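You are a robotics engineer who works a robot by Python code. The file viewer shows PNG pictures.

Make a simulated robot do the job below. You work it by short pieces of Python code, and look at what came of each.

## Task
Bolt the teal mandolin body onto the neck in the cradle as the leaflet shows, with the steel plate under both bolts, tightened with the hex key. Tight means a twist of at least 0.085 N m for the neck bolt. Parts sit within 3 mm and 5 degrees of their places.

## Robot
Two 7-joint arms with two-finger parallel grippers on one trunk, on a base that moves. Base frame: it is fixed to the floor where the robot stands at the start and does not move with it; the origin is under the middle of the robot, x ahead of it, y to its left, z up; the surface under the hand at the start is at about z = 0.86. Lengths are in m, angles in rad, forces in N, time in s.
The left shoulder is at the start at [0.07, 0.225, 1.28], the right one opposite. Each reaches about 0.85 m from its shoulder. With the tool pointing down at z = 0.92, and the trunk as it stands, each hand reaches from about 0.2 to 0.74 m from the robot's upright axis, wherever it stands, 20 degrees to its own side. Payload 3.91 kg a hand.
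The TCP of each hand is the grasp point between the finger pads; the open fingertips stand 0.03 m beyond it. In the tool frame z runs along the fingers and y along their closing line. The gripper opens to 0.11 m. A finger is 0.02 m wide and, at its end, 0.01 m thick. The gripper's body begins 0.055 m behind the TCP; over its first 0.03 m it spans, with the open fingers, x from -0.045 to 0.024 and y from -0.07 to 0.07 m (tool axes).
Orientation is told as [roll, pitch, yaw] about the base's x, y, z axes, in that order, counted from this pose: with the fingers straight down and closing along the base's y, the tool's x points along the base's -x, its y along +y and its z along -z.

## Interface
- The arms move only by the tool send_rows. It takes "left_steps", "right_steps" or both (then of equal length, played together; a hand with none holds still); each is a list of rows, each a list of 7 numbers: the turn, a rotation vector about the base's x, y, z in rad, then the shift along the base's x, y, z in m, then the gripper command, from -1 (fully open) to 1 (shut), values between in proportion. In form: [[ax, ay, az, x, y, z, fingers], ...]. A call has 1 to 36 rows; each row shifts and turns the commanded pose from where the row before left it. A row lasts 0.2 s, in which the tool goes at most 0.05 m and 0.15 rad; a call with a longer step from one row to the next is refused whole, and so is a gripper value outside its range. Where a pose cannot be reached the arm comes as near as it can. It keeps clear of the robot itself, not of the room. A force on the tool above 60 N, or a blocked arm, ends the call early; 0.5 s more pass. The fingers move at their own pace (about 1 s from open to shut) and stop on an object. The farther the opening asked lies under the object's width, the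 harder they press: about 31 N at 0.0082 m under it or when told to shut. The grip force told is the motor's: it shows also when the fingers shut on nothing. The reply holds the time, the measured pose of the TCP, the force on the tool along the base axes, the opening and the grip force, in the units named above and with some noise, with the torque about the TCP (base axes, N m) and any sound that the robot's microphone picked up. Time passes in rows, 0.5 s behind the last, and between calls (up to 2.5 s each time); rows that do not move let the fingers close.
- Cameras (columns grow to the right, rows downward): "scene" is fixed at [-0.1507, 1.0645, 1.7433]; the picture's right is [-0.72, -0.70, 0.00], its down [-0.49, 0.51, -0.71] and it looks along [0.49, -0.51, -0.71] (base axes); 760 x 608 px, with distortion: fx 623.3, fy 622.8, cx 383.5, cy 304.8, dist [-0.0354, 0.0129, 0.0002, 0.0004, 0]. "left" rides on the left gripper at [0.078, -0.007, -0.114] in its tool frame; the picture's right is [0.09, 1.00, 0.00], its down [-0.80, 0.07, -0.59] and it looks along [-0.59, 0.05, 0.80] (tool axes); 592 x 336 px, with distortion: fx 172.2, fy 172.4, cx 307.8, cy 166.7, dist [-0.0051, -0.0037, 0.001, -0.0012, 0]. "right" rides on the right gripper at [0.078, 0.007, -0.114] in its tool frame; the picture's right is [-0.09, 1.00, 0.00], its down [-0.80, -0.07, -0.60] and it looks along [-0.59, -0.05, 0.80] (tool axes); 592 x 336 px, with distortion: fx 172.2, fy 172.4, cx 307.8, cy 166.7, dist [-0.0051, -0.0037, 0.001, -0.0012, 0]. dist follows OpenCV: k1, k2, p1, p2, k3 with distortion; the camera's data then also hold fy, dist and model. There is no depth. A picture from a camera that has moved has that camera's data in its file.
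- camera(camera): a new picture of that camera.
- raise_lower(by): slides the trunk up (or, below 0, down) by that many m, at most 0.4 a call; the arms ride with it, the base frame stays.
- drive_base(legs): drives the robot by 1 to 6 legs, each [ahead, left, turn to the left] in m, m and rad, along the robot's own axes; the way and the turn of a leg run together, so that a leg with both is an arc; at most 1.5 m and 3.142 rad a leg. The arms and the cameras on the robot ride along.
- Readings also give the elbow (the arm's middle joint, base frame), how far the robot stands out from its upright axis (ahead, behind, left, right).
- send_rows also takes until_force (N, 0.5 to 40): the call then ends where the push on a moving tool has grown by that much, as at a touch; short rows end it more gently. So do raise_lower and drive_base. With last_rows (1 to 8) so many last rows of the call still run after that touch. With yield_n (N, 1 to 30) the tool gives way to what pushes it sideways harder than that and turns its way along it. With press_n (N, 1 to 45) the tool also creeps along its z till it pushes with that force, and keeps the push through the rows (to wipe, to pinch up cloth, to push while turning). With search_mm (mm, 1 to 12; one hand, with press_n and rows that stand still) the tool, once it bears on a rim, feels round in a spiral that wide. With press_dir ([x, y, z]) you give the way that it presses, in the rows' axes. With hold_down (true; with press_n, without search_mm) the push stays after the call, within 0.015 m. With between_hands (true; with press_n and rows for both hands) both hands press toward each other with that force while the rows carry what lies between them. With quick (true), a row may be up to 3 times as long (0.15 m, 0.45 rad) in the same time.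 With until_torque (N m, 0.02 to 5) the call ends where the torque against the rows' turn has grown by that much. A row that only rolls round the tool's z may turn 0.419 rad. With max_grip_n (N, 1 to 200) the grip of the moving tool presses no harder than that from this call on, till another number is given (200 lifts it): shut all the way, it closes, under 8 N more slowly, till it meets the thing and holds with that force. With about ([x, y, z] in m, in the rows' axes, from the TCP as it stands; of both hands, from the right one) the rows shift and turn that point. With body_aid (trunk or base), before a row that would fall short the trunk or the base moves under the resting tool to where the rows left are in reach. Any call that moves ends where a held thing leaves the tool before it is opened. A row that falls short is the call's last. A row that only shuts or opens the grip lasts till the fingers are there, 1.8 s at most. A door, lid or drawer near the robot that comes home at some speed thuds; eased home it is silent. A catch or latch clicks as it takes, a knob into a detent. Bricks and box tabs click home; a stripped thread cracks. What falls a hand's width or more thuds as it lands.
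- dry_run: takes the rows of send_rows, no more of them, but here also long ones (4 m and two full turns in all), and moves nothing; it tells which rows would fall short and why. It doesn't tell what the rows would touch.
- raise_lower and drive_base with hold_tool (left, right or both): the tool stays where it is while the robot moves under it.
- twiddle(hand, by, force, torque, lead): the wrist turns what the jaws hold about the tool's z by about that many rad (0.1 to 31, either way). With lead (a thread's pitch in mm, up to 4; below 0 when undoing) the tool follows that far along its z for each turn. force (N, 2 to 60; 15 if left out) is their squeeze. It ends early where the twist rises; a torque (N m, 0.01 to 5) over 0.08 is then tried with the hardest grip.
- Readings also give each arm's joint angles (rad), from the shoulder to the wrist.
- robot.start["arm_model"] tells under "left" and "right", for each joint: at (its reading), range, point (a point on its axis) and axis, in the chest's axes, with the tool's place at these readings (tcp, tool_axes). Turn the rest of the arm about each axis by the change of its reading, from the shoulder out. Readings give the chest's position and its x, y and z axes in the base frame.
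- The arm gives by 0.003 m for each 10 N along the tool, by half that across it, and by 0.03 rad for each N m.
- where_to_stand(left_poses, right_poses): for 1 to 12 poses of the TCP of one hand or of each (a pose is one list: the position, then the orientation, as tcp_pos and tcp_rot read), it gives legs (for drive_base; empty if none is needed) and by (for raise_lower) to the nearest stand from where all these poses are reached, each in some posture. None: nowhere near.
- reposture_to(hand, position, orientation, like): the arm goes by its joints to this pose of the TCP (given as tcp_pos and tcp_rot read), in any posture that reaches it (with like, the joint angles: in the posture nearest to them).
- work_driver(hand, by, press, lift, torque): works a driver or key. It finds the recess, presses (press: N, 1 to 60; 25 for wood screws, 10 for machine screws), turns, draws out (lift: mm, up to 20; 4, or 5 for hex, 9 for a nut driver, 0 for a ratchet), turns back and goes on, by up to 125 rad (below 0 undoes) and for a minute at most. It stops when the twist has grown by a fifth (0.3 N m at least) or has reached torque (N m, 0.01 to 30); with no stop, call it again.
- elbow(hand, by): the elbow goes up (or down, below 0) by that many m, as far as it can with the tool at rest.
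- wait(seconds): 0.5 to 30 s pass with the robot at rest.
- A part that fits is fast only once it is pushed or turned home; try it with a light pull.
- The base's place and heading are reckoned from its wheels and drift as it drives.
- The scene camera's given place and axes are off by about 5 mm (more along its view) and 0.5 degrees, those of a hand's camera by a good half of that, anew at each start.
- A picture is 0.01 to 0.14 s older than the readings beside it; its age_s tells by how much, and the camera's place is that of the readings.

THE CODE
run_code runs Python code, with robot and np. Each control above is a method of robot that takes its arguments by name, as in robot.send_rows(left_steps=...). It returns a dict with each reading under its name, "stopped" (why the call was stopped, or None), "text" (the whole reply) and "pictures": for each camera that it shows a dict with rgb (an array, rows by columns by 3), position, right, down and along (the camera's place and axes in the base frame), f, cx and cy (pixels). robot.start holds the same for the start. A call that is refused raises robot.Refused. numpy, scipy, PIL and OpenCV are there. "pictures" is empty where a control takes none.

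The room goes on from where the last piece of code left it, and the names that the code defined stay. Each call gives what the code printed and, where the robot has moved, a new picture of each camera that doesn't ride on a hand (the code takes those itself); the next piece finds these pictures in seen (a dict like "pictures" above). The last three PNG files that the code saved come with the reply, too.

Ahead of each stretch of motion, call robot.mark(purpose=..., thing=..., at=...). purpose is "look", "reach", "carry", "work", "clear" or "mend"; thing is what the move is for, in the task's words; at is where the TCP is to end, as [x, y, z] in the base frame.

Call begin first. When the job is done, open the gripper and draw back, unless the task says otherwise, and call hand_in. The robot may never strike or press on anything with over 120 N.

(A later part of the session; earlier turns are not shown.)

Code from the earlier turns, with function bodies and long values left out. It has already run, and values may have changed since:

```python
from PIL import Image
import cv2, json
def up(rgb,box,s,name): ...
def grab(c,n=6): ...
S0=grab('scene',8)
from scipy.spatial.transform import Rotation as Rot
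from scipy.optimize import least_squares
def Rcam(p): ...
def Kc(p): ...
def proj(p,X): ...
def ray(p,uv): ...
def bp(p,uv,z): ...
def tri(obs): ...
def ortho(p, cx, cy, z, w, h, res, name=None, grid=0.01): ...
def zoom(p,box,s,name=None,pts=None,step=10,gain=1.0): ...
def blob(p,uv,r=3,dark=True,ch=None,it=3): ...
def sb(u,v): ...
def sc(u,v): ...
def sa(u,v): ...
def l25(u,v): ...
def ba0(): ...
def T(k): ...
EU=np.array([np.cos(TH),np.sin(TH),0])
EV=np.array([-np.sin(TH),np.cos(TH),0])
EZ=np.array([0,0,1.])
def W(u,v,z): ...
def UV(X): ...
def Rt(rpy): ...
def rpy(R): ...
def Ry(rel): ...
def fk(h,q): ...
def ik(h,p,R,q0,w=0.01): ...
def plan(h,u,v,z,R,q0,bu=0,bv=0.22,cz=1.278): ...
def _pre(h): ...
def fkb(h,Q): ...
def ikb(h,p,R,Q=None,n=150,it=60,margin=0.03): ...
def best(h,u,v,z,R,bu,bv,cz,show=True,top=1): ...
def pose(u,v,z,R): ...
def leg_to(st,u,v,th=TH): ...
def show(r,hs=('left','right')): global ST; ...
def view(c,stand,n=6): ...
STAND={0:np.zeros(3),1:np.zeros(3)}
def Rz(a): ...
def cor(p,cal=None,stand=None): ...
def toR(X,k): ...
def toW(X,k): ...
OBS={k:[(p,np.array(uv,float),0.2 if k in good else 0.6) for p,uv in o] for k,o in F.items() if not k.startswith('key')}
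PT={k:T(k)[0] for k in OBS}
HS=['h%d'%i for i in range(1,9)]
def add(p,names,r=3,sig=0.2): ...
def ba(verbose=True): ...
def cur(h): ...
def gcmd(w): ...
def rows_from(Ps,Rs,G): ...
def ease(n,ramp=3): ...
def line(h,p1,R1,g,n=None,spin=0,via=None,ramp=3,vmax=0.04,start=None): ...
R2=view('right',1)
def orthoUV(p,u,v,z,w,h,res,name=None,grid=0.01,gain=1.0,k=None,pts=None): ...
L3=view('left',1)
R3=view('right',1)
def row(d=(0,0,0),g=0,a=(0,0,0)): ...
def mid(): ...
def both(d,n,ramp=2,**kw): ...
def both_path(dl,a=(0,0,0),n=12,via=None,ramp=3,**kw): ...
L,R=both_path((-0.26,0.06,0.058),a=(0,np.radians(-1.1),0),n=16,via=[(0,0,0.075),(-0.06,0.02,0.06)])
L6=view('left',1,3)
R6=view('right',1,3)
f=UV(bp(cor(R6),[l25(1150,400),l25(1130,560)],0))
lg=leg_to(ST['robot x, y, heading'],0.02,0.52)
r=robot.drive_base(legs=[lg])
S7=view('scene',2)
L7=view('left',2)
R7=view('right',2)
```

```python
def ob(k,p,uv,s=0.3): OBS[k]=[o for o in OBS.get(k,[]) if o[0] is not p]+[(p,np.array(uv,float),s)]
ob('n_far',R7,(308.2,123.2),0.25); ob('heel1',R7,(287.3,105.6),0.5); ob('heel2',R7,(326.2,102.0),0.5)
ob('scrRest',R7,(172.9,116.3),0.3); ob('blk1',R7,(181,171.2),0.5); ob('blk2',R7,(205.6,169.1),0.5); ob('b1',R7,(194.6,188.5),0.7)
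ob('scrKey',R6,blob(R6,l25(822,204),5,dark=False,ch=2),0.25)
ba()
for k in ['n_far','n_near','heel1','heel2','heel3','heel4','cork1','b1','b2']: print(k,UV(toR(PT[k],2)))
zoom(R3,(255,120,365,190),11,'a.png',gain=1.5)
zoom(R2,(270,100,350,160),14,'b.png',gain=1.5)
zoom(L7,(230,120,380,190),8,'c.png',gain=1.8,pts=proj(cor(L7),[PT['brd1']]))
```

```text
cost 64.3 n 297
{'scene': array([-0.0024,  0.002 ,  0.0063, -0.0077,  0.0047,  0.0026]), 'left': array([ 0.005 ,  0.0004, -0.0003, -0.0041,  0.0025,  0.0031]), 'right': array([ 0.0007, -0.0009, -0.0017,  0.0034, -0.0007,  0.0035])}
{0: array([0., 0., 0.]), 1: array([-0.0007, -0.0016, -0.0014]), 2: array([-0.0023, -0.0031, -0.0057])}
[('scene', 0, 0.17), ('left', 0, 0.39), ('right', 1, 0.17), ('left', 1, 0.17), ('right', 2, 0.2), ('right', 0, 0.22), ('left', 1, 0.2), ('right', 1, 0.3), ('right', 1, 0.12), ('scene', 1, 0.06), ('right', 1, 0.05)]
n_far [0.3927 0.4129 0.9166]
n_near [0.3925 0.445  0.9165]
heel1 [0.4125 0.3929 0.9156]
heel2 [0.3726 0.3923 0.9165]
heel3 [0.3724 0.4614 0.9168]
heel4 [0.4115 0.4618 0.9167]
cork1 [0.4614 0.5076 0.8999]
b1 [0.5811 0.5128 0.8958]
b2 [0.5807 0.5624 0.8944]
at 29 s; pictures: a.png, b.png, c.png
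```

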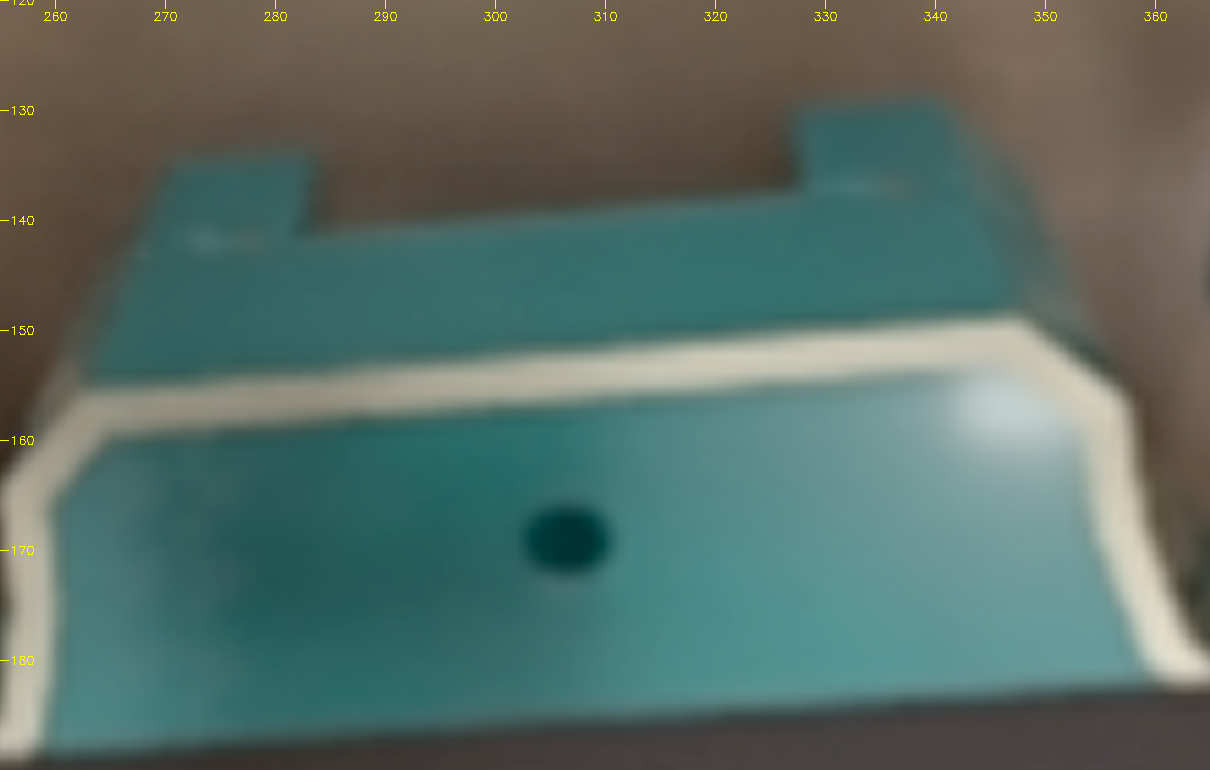

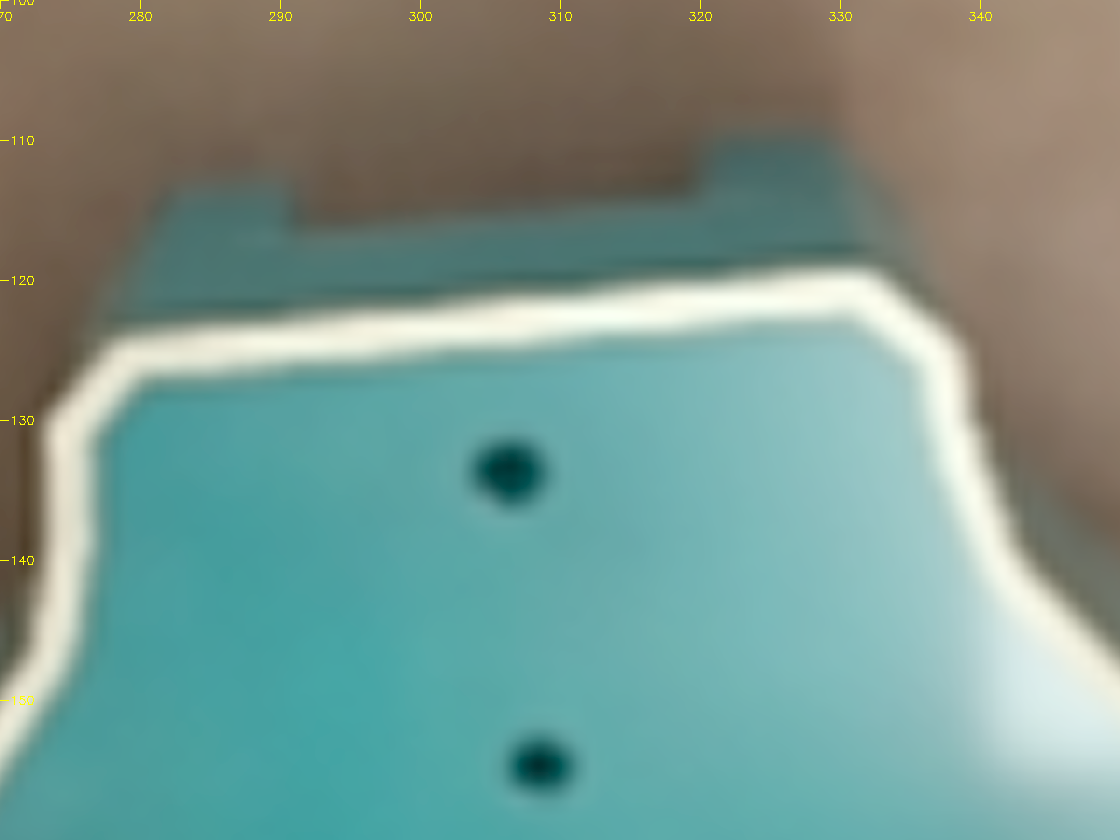

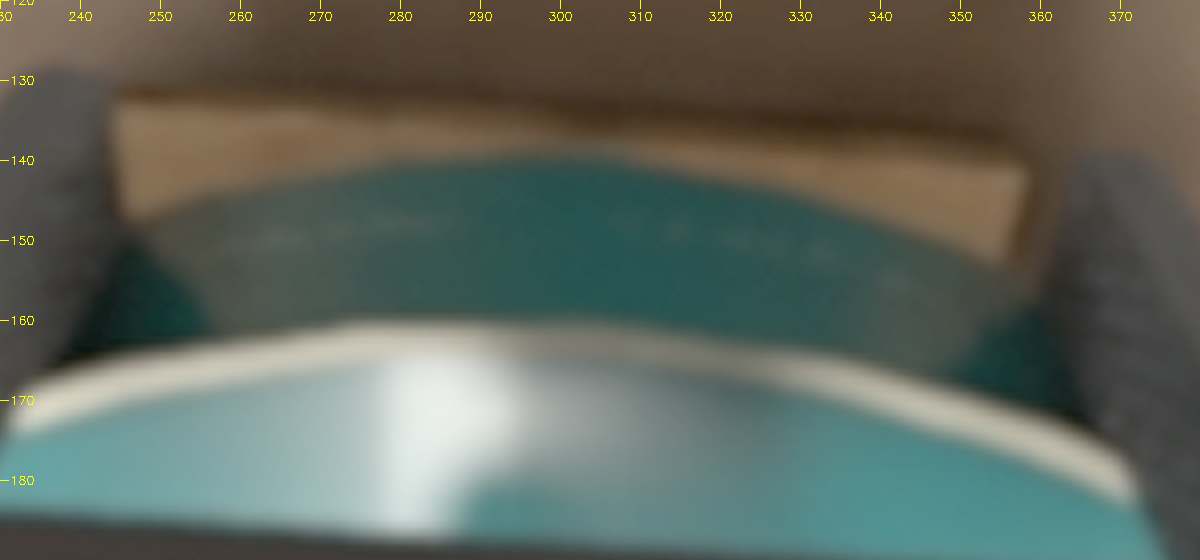

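```python
def hit(p,uv,n,d):
    r_=ray(p,uv); t=(d-p['position']@n)/(r_@n); return p['position']+r_*t[:,None]
zt=PT['bh1'][2]
top=bp(cor(R3),[(262.4,155.6),(348.0,148.8)],zt); print('top',UV(top))
vend=UV(top)[:,1].mean()
pk=hit(cor(R3),[(283.7,133.6),(327.2,129.8),(283.0,141.4),(327.8,137.4)],EV,vend); print(UV(pk),UV(PT['bh1']),UV(PT['bh2']))
print(UV(hit(cor(R2),[(291,112.3),(319.8,109.7),(290.8,116.6),(320,114.2)],EV,vend)))
BM={k:PT[k].copy() for k in ('bh1','bh2','cov1','cov2')}
for i in range(4): BM['pk%d'%i]=pk[i]
BM['t0'],BM['t1']=top
def fit_body(obs,x0):
    c=BM['bh1']
    def tf(x,X): return Rot.from_rotvec(W(*x[3:])).apply(X-c)+W(*x[:3])
    cs={id(p):cor(p) for p,_,_,_ in obs}
    def f(x): return np.concatenate([(proj(cs[id(p)],tf(x,BM[k]))[0]-uv)/s for p,k,uv,s in obs])
    s=least_squares(f,x0,x_scale=0.001); C=np.linalg.inv(s.jac.T@s.jac)
    print('res',np.round(s.fun,1)); print('sd mm/deg',np.sqrt(np.diag(C))*[1e3,1e3,1e3,57,57,57])
    print('rot deg',np.degrees(s.x[3:]))
    return s.x,{k:tf(s.x,X) for k,X in BM.items()}
o=[(S7,'bh1',blob(S7,(454.5,363.6),3,ch=1),0.2),(S7,'bh2',blob(S7,(447.6,378),3.5,ch=1),0.15),(S7,'cov1',blob(S7,(448.3,486.8),5,dark=False),0.25),(S7,'cov2',blob(S7,(463.8,449),5,dark=False),0.25),
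(R7,'bh1',blob(R7,(307.7,170),6,ch=1),0.15),(R7,'pk0',(284.7,134.7),0.3),(R7,'pk1',(328.5,131.0),0.3),(R7,'pk2',(284.2,141.9),0.3),(R7,'pk3',(328.9,138.4),0.3),(R7,'t0',(263.7,156.7),0.4),(R7,'t1',(349.2,149.5),0.4)]
x,B=fit_body(o,np.array([0.39,0.42,0.98,0,0,0]))
for k in B: print(k,UV(toR(B[k],2)))
d=UV(PT['n_near']-PT['n_far']); print('neck yaw',np.degrees(np.arctan2(-d[0],d[1])))
hh=np.array([UV(PT[k]) for k in HS]); hc=hh.mean(0); d=UV(PT['n_near'])-hc; print('neck yaw by head',np.degrees(np.arctan2(-d[0],d[1])))
d=UV(BM['bh2']-BM['bh1']); print('body0 yaw',np.degrees(np.arctan2(-d[0],d[1]))); d=UV(BM['cov1']-BM['cov2']); print('cover yaw',np.degrees(np.arctan2(-d[0],d[1]))); d=UV(top[0]-top[1]); print('end yaw',np.degrees(np.arctan2(d[1],d[0])))
```

```text
top [[ 0.6659 -0.1014  0.9133]
 [ 0.6012 -0.1019  0.9133]]
[[ 0.6537 -0.1016  0.8777]
 [ 0.6135 -0.1016  0.8771]
 [ 0.6524 -0.1016  0.8931]
 [ 0.6143 -0.1016  0.8922]] [ 0.6337 -0.0858  0.9133] [ 0.6336 -0.0538  0.9132]
[[ 0.6542 -0.1016  0.8741]
 [ 0.6136 -0.1016  0.8739]
 [ 0.6531 -0.1016  0.891 ]
 [ 0.6143 -0.1016  0.8915]]
res [ 1.1 -2.4  1.8 -0.6 -0.4  1.3 -0.1  0.2 -1.3 -1.3  2.1  0.5 -1.6  0.6  1.6  2.  -1.   0.7  2.2 -1.  -2.2  0.7]
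sd mm/deg [0.0929 0.1091 0.1828 0.1932 0.2792 0.0766]
rot deg [-0.4781 -0.0567 -0.1631]
bh1 [0.3938 0.4271 0.9816]
bh2 [0.3935 0.4591 0.9813]
cov1 [0.3286 0.6328 0.9792]
cov2 [0.3289 0.5687 0.9799]
pk0 [0.4138 0.411  0.9462]
pk1 [0.3736 0.4109 0.9455]
pk2 [0.4125 0.4111 0.9616]
pk3 [0.3744 0.411  0.9606]
t0 [0.426  0.4116 0.9818]
t1 [0.3613 0.4109 0.9817]
neck yaw -0.03973077733735543
neck yaw by head 0.290939545716839
body0 yaw 0.24858926202966095
cover yaw 0.12327270917034173
end yaw 0.3882168501642595
at 29 s; pictures: none, as the robot has not moved
```

```python
L,R=both_path((-0.0011,-0.011,-0.020),a=(np.radians(0.15),np.radians(-0.4),np.radians(0.18)),n=5,ramp=2)
r=robot.send_rows(left_steps=L,right_steps=R,between_hands=True,press_n=22,about=[0,0,0]); show(r)
S8=view('scene',2);R8=view('right',2)
zoom(R8,(255,90,365,190),11,'a.png',gain=1.5,pts=proj(cor(R8),[PT[k] for k in ('n_far','heel1','heel2')]))
zoom(S8,(400,340,520,540),6,'b.png',gain=1.3)
```

```text
t 30.0 stopped None
left uvz [0.3896 0.6917 0.9599] rot [  1.49   0.74 -89.6 ] F [-0.7 21.9 -5.8] T [ 0.015 -0.016  0.1  ] open 0.1099 grip 0.6 q [ 1.77  0.85 -2.01  2.2  -1.27 -0.09  1.32]
right uvz [0.3916 0.414  0.9577] rot [-1.09  0.97 89.74] F [  0.9 -22.3  -4.6] T [-0.183  0.026 -0.15 ] open 0.0859 grip 30.0 q [ 1.62  0.57 -1.82  2.09 -1.37 -0.1   1.52]
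>> left joints allow a turn about the tool's z of: [4.363, -1.745]
>> right joints allow a turn about the tool's z of: [1.396, -4.712]
at 30 s; pictures: scene, a.png, b.png
```

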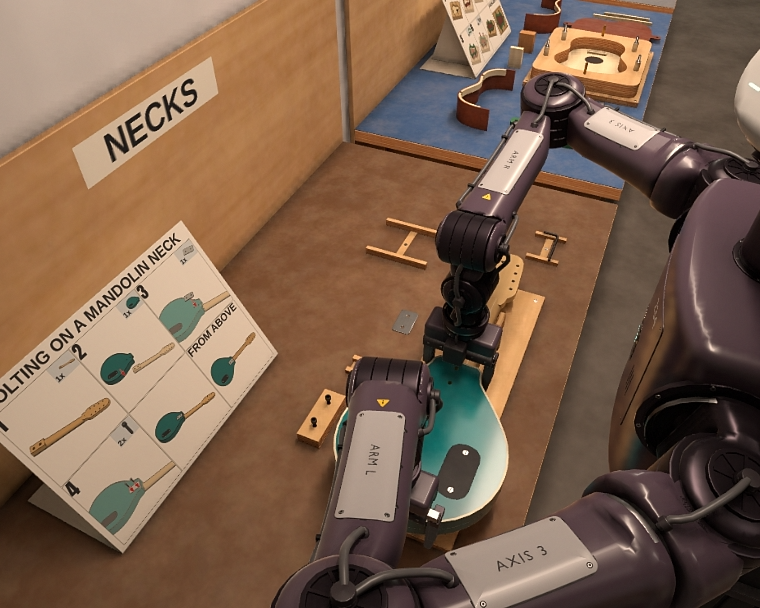

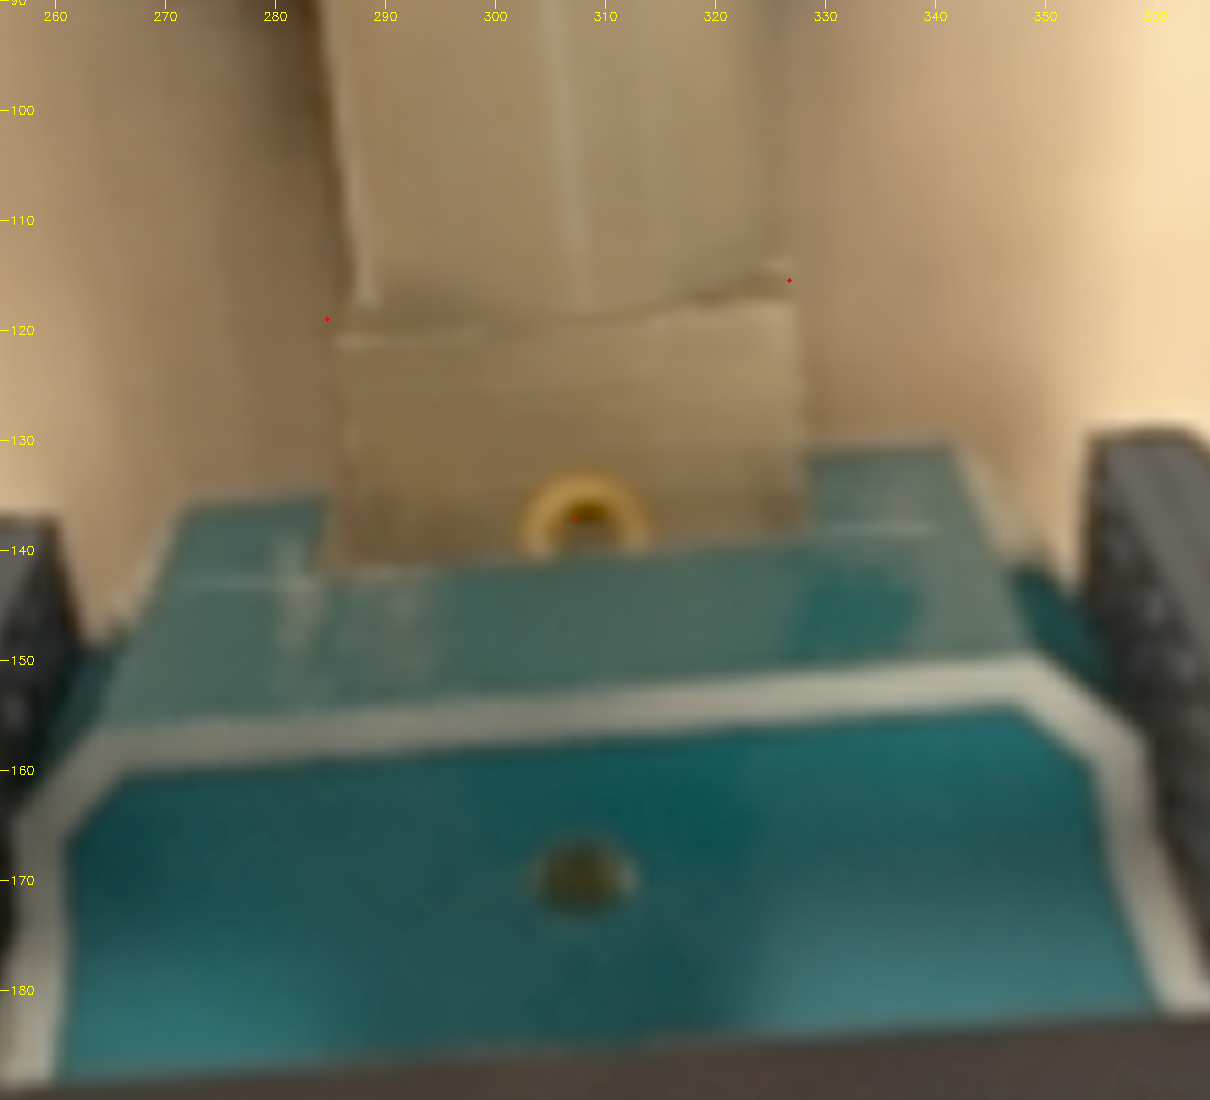

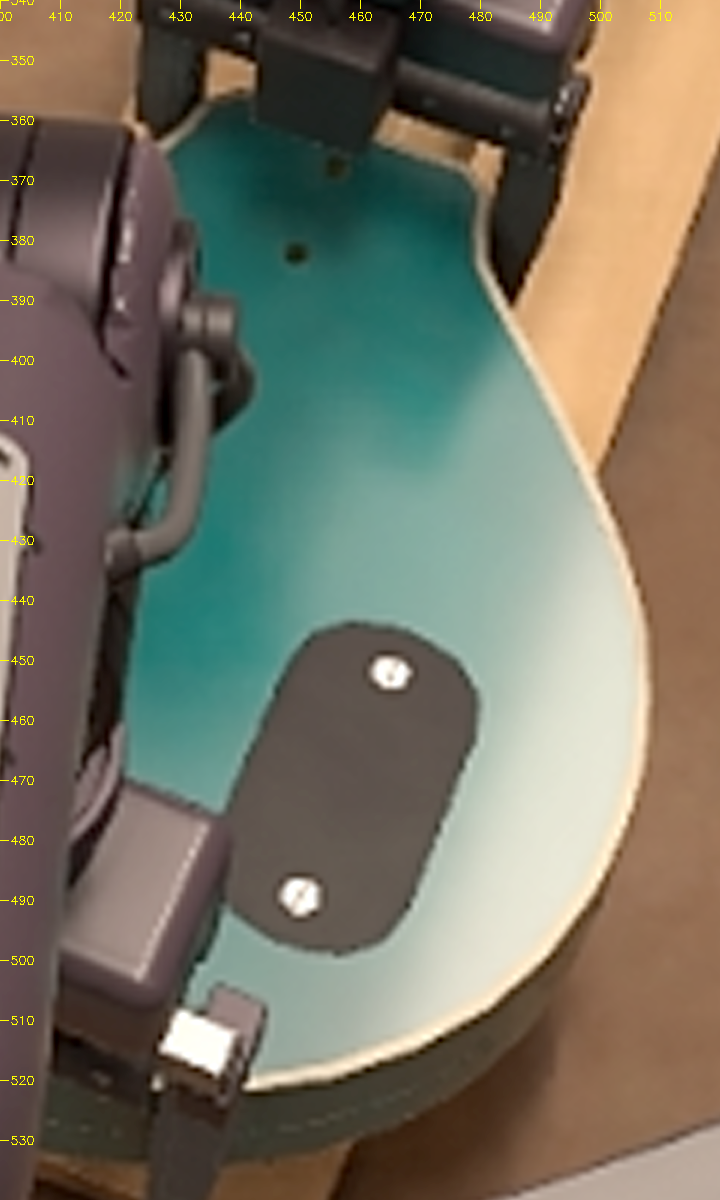

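```python
c=cor(R8)
nf=bp(c,(308.2,138.4),PT['n_far'][2]); print('insert',UV(toR(nf,2)),'heel corners',UV([toR(x,2) for x in bp(c,[(285.2,120.5),(327.6,117)],PT['n_far'][2])]))
o=[(S8,'bh2',blob(S8,(449.3,382.2),3.5,ch=1),0.3),(S8,'cov1',blob(S8,(450,489.3),5,dark=False),0.4),(S8,'cov2',blob(S8,(465,452),5,dark=False),0.4),
(R8,'bh1',(307.7,169.9),0.15),(R8,'pk0',(284.7,134.7),0.3),(R8,'pk1',(328.5,131.0),0.3),(R8,'pk2',(284.2,141.9),0.3),(R8,'pk3',(328.9,138.4),0.3),(R8,'t0',(263.7,156.7),0.4),(R8,'t1',(349.2,149.5),0.4)]
x,B=fit_body(o,x)
for k in B: print(k,UV(toR(B[k],2)))
```

```text
insert [0.3919 0.4144 0.9166] heel corners [[0.4121 0.394  0.9166]
 [0.3719 0.3938 0.9166]]
res [ 1.4 -0.3 -0.6  0.1  0.6  0.2 -0.6 -0.1  0.6 -0.3 -0.9 -0.4  0.3  1.4  0.2 -0.1  0.4 -0.8  0.2  0.4]
sd mm/deg [0.105  0.1731 0.2878 0.2426 0.2972 0.1186]
rot deg [-0.1002 -1.0444 -0.4644]
bh1 [0.3919 0.4192 0.9633]
bh2 [0.3918 0.4511 0.9631]
cov1 [0.3278 0.6252 0.9611]
cov2 [0.3278 0.5611 0.9614]
pk0 [0.4124 0.4032 0.9281]
pk1 [0.3722 0.4033 0.9267]
pk2 [0.4109 0.4032 0.9434]
pk3 [0.3728 0.4033 0.9418]
t0 [0.424  0.4034 0.9639]
t1 [0.3593 0.4031 0.9627]
at 30 s; pictures: none, as the robot has not moved
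```

```python
n=7
L=[row((-0.0007 if i==0 else 0,-0.0015 if i==0 else 0,-0.004),-1) for i in range(n)]
R=[row((0,-0.0015 if i==0 else 0,-0.004),1) for i in range(n)]
r=robot.send_rows(left_steps=L,right_steps=R,until_force=6); show(r)
S9=view('scene',2);R9=view('right',2)
zoom(R9,(255,90,365,190),11,'a.png',gain=1.5,pts=proj(cor(R9),[PT[k] for k in ('n_far','heel1','heel2')]))
```

```text
t 32.0 stopped stopped in row 7 (right hand): the force on the tool changed by as much as was asked; the commanded pose now lies on the row's line, as far along as the tool got
left uvz [0.3892 0.6899 0.9381] rot [  1.03   0.74 -89.14] F [ 0.4  0.5 -0.2] T [0.007 0.019 0.01 ] open 0.1099 grip 0.0 q [ 1.72  0.83 -2.03  2.16 -1.23 -0.14  1.3 ]
right uvz [0.3921 0.4116 0.9354] rot [-0.23  1.15 90.02] F [ 0.5 -1.5 -3.4] T [-0.075  0.37  -0.08 ] open 0.0859 grip 30.6 q [ 1.68  0.53 -1.97  2.06 -1.24 -0.08  1.5 ]
>> left joints allow a turn about the tool's z of: [4.363, -1.745]
>> right joints allow a turn about the tool's z of: [1.571, -4.712]
>> stopped in row 7 (right hand): the force on the tool changed by as much as was asked; the commanded pose now lies on the row's line, as far along as the tool got
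at 32 s; pictures: scene, a.png
```

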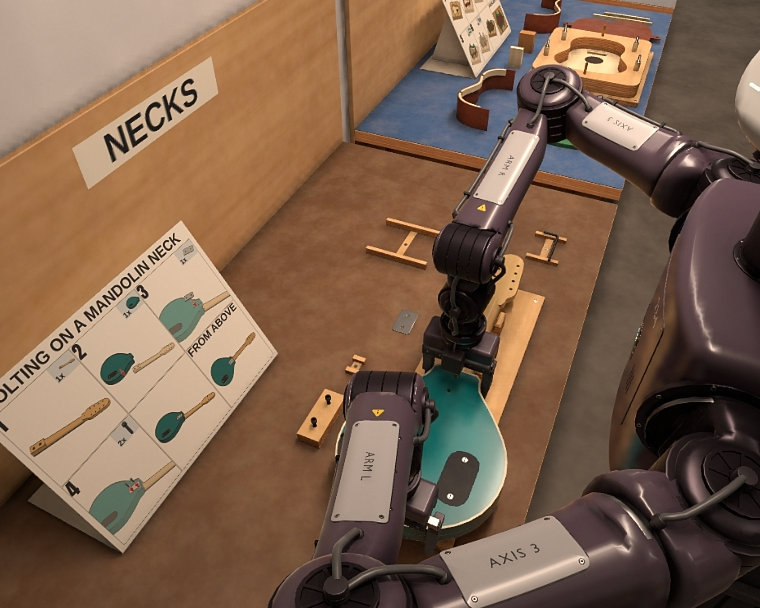

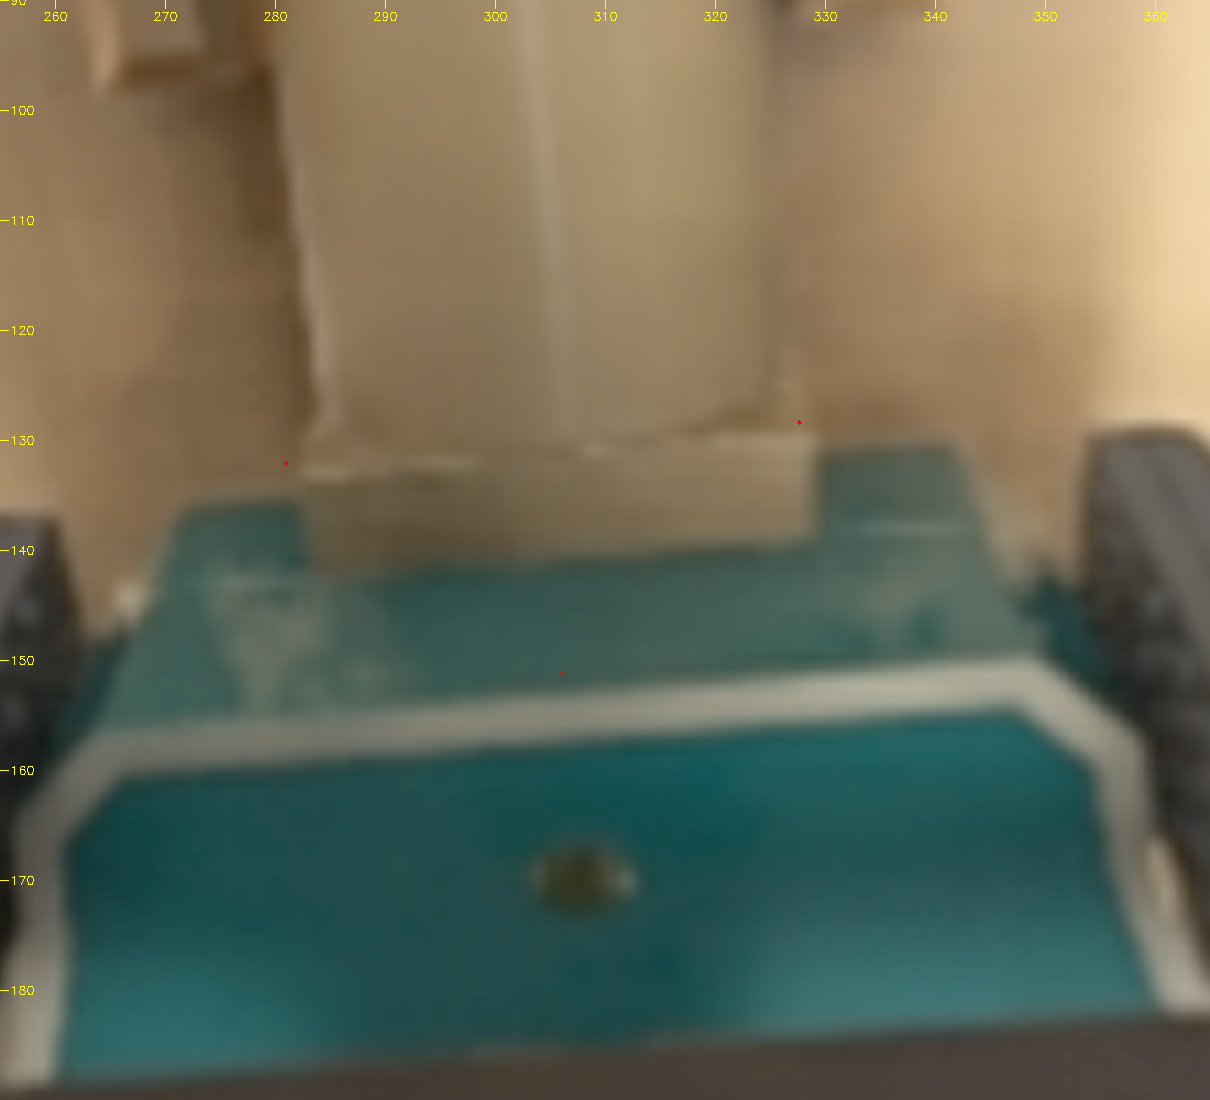

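```python
def headpos(S):
    c=cor(S); return np.array([UV(bp(c,blob(S,proj(c,PT[k])[0],3),PT[k][2])-PT[k]) for k in ('h5','h6','h7')]).mean(0)*1000
print('head shift mm',headpos(S0),headpos(S9))
robot.mark(purpose='work',thing='teal mandolin body',at=list(W(0.392,0.409,0.935)))
R=[row((0,-0.001,-0.0006 if i<2 else 0),1,a=(0,np.radians(-0.35) if i<2 else 0,0)) for i in range(7)]
r=robot.send_rows(right_steps=R,until_force=14); show(r)
S10=view('scene',2);R10=view('right',2)
print('head shift mm',headpos(S10))
zoom(R10,(255,90,365,190),11,'a.png',gain=1.5,pts=proj(cor(R10),[PT[k] for k in ('n_far','heel1','heel2')]))
```

```text
head shift mm [-0.0418  0.1478  0.    ] [-0.4295  0.1972 -0.    ]
t 33.6 stopped None
left uvz [0.3881 0.6911 0.937 ] rot [  1.09   0.63 -89.25] F [-0.6  0.2  0.8] T [ 0.009 -0.004  0.01 ] open 0.1099 grip 0.0 q [ 1.72  0.83 -2.03  2.16 -1.23 -0.14  1.3 ]
right uvz [0.391  0.4063 0.9355] rot [-0.4   1.03 89.85] F [-1.2  4.1 -1.6] T [-0.046  0.647 -0.06 ] open 0.0854 grip 29.5 q [ 1.68  0.55 -1.97  2.07 -1.24 -0.09  1.49]
>> right joints allow a turn about the tool's z of: [1.571, -4.712]
head shift mm [-0.0289  0.1462  0.    ]
at 34 s; pictures: scene, a.png
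```

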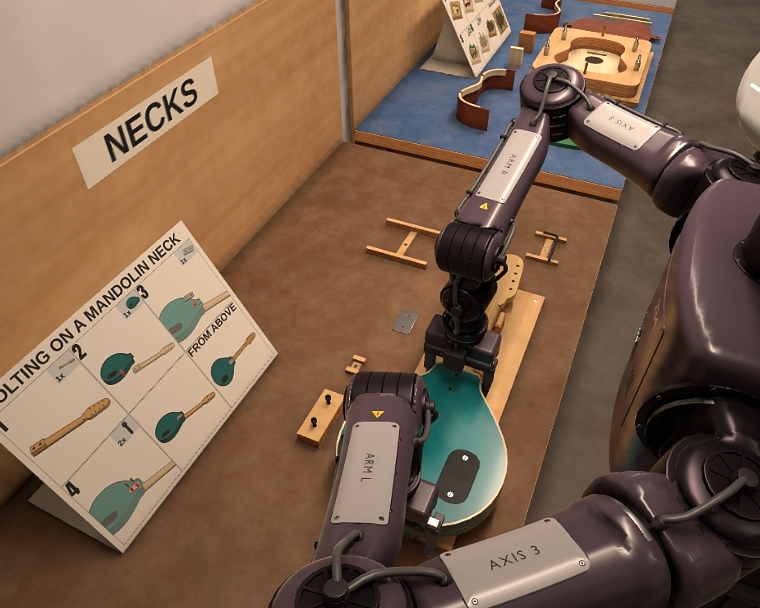

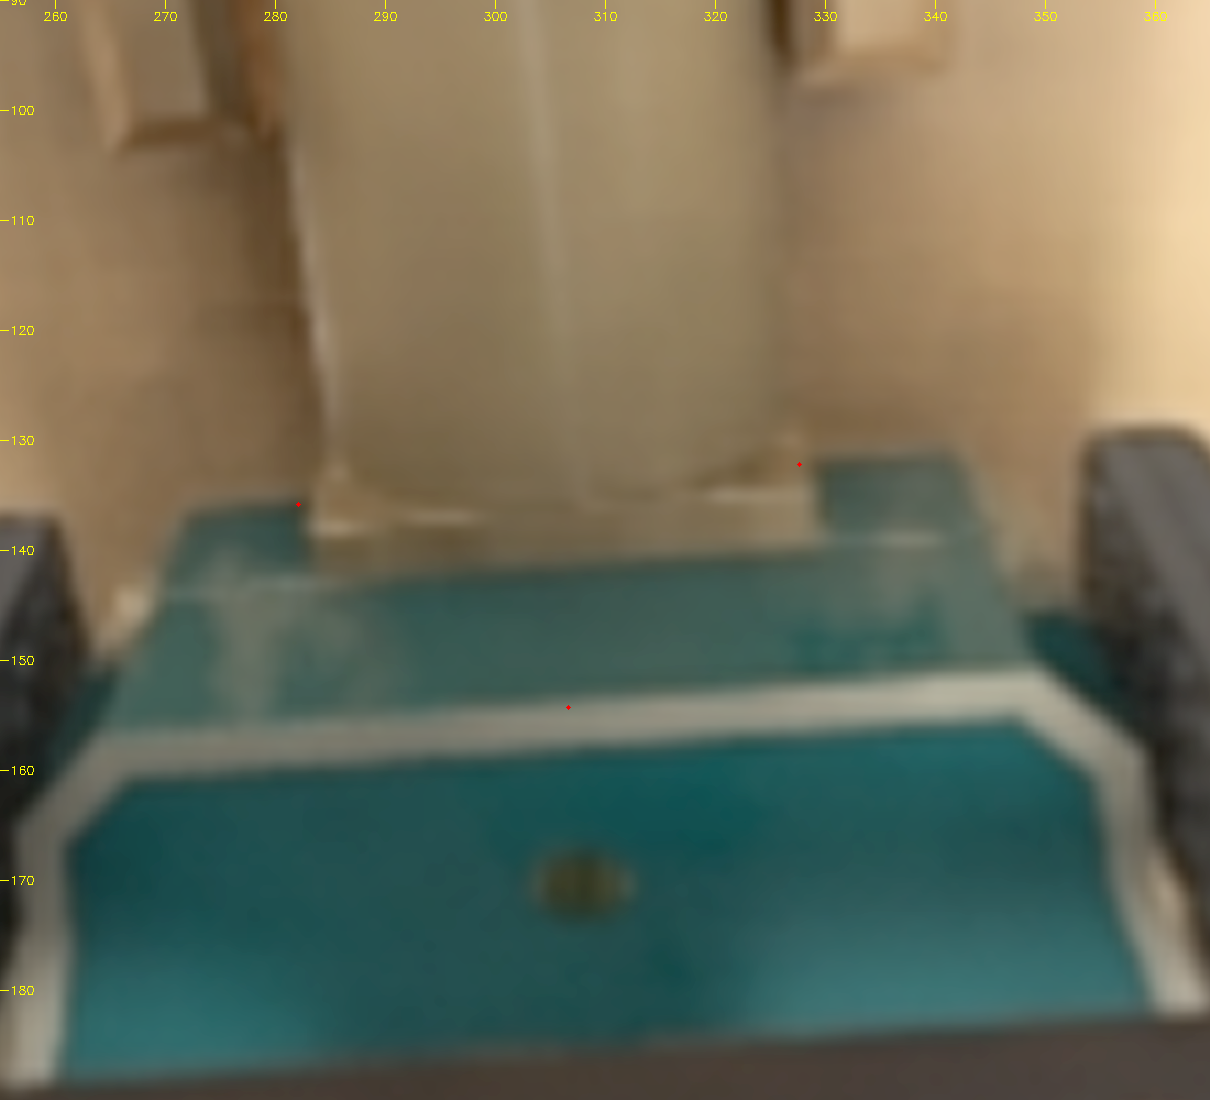

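```python
R=[row((0.0002,-0.0008,-0.0008),1,a=(0,np.radians(0.35),0)) for i in range(3)]
r=robot.send_rows(right_steps=R,until_force=10); show(r,['right'])
S11=view('scene',2);R11=view('right',2)
print('head shift mm',headpos(S11))
zoom(R11,(255,110,365,190),11,'a.png',gain=1.5)
```

```text
t 34.5 stopped None
right uvz [0.3932 0.4048 0.9343] rot [-0.29  0.57 89.79] F [-1.7  4.6  6.1] T [0.193 0.515 0.02 ] open 0.0853 grip 28.8 q [ 1.68  0.56 -1.97  2.06 -1.23 -0.09  1.48]
>> right joints allow a turn about the tool's z of: [1.571, -4.712]
head shift mm [-0.4319  0.1361 -0.    ]
at 35 s; pictures: scene, a.png
```

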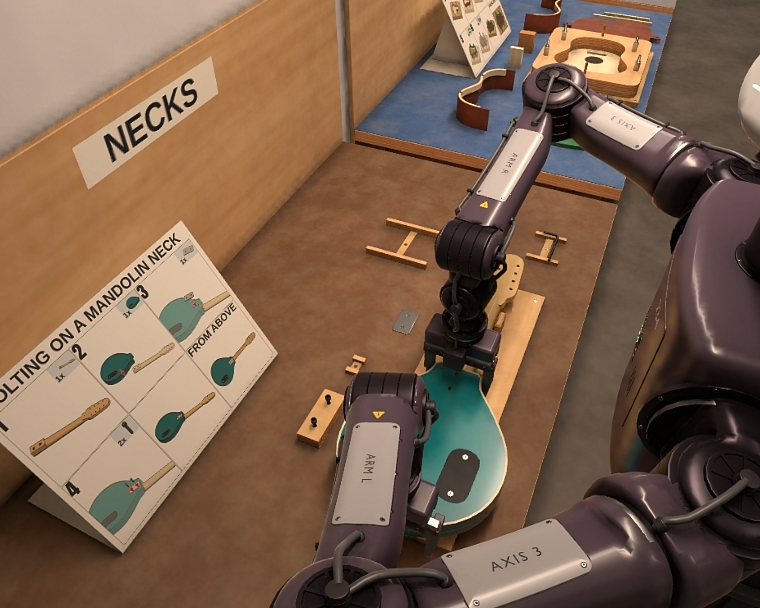

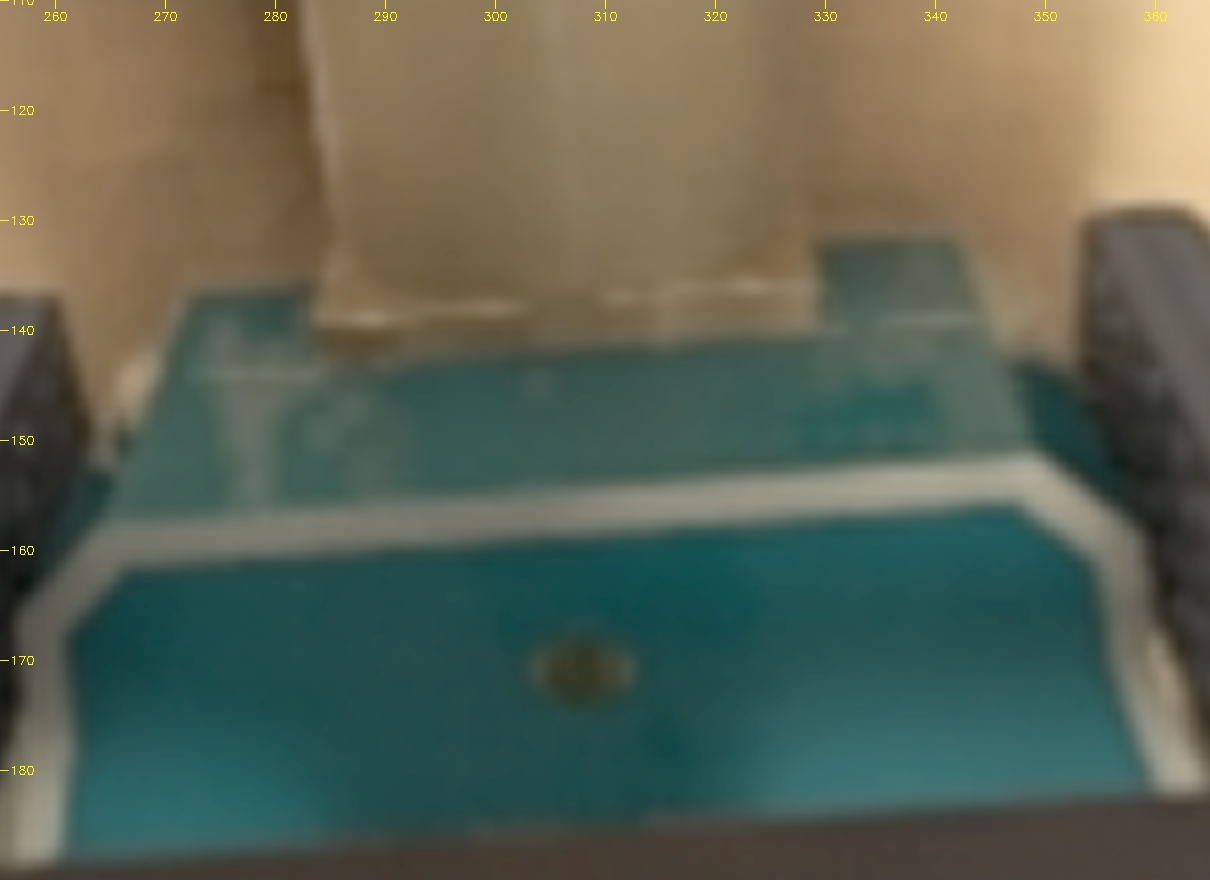

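```python
zh=PT['n_far'][2]
def prof(p,u0,u1,v0,v1,z,res=0.0001):
    V=np.arange(v0,v1,res);U=np.arange(u0,u1,0.0005); VV,UU=np.meshgrid(V,U)
    X=UU.reshape(-1,1)*EU+VV.reshape(-1,1)*EV+z*EZ; X=X@Rz(STAND[2][2]).T+[STAND[2][0],STAND[2][1],0]
    uv=proj(cor(p),X).astype(np.float32)
    return V,cv2.remap(p['rgb'].astype(np.float32),uv[:,0].reshape(VV.shape),uv[:,1].reshape(VV.shape),cv2.INTER_CUBIC).mean(0)
ims=[orthoUV(p,0.392,0.405,zh,0.04,0.06,0.0001,grid=0.005,gain=1.5,k=2) for p in (R7,R8,R11)]
Image.fromarray(np.hstack(ims)).save('a.png')
for zt_ in (zh+0.022,zh+0.024):
    print(zt_,'R11 hole',UV(toR(bp(cor(R11),(307.8,171.0),zt_),2)),'edge',UV(toR(bp(cor(R11),(306.5,154.4),zt_),2)))
    c=cor(S11); q=blob(S11,proj(c,np.r_[PT['n_near'][:2],zt_])[0],3.5,ch=1); print('scene bh2',q,UV(bp(c,q,zt_)-PT['n_near']))
print('R11 heel end',UV(toR(bp(cor(R11),(306.5,137.6),zh),2)),'pocket edge',UV(toR(bp(cor(R11),(306.5,141.6),zh),2)))
zoom(S11,(420,350,490,410),16,'b.png',gain=1.5,pts=proj(cor(S11),[PT['n_near']+[0,0,0.023],PT['n_far']+[0,0,0.023]]))
```

```text
0.9385798895156848 R11 hole [0.3928 0.4131 0.9386] edge [0.3924 0.397  0.9386]
scene bh2 [449.4195 387.7882] [ 0.0007 -0.0011  0.0221]
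0.9405798895156848 R11 hole [0.3926 0.4116 0.9406] edge [0.3923 0.3957 0.9406]
scene bh2 [449.4195 387.7882] [0.0003 0.0005 0.0241]
R11 heel end [0.3924 0.3936 0.9166] pocket edge [0.3927 0.3974 0.9166]
at 35 s; pictures: a.png, b.png
```

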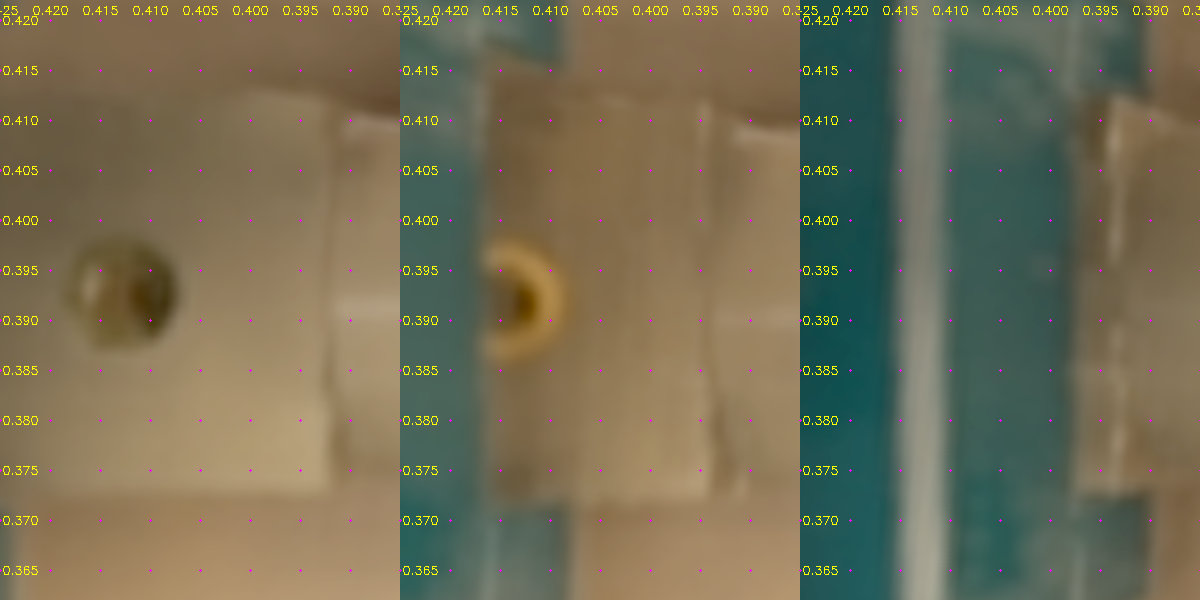

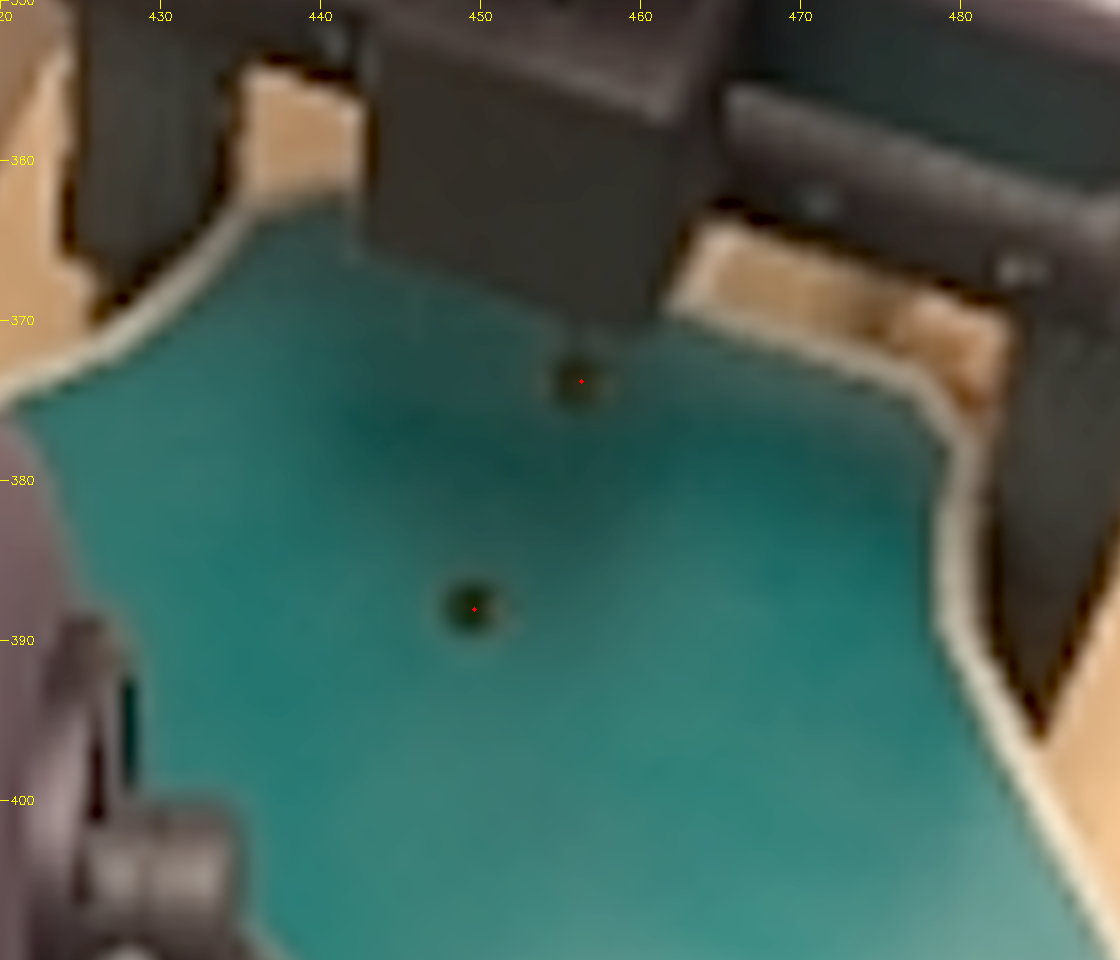

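```python
c=cor(S11); pl=[blob(S11,proj(c,W(0.5426,0.2778,0.86))[0],2.5),blob(S11,proj(c,W(0.5439,0.2454,0.86))[0],2.5)]
plw=bp(cor(L3),[l25(475,56),l25(508,179)],0.860); print([UV(toR(x,2)) for x in plw], UV(bp(c,pl,0.86)))
pc=toR(plw.mean(0),2); pr=np.r_[pc[:2],0.945]
robot.mark(purpose='clear',thing='teal mandolin body',at=list(W(0.39,0.76,1.04)))
r=robot.send_rows(right_steps=[row(g=-0.9)]); show(r,['right'])
robot.mark(purpose='reach',thing='steel plate',at=list(pr))
p0,_=cur('right'); pl0,_=cur('left')
rr=line('right',pr,Ry(92.3),-0.9,n=14,via=[p0+W(0,-0.005,0.09),p0+W(0.05,-0.07,0.10),pr+W(0,0,0.05)])
for q in rr[6:]: q[6]=gcmd(0.055)
rl=line('left',W(0.39,0.76,1.04),Ry(-90),-1,n=14,via=[pl0+W(0,0.04,0.02)])
print(robot.dry_run(left_steps=rl,right_steps=rr)['text'])
r=robot.send_rows(left_steps=rl,right_steps=rr); show(r)
S12=view('scene',2);R12=view('right',2)
up(R12['rgb'],(0,0,592,336),2.5,'r.png'); zoom(R12,(255,90,365,190),11,'a.png',gain=1.3)
zoom(S12,(420,350,490,410),16,'b.png',gain=1.5,pts=proj(cor(S11),[PT['n_near']+[0,0,0.023],PT['n_far']+[0,0,0.023]]))
```

```text
[array([0.5445, 0.283 , 0.86  ]), array([0.5459, 0.2507, 0.86  ])] [[0.5428 0.2758 0.86  ]
 [0.5426 0.243  0.86  ]]
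t 36.9 stopped None
right uvz [0.3932 0.4046 0.9343] rot [-0.74  1.03 90.08] F [0.5 0.5 0.2] T [ 0.019 -0.007  0.02 ] open 0.1043 grip 0.0 q [ 1.68  0.55 -1.97  2.06 -1.24 -0.1   1.48]
>> right joints allow a turn about the tool's z of: [1.571, -4.712]
every row is in reach
t 40.8 stopped None
left uvz [0.3905 0.756  1.0403] rot [  0.29   0.   -89.77] F [ 0.8  0.4 -1.2] T [-0.03  -0.053  0.   ] open 0.1099 grip 0.1 q [ 2.16  1.08 -2.15  2.27 -1.36  0.17  1.13]
right uvz [0.5463 0.2628 0.9428] rot [ 0.29  0.11 92.14] F [ 0.  -0.2 -0.1] T [-0.021  0.029 -0.01 ] open 0.0548 grip 0.1 q [ 1.82  0.68 -2.2   1.56 -1.1   0.19  0.83]
>> left joints allow a turn about the tool's z of: [4.189, -1.745]
>> right joints allow a turn about the tool's z of: [2.269, -4.014]
at 41 s; pictures: scene, r.png, a.png, b.png
```

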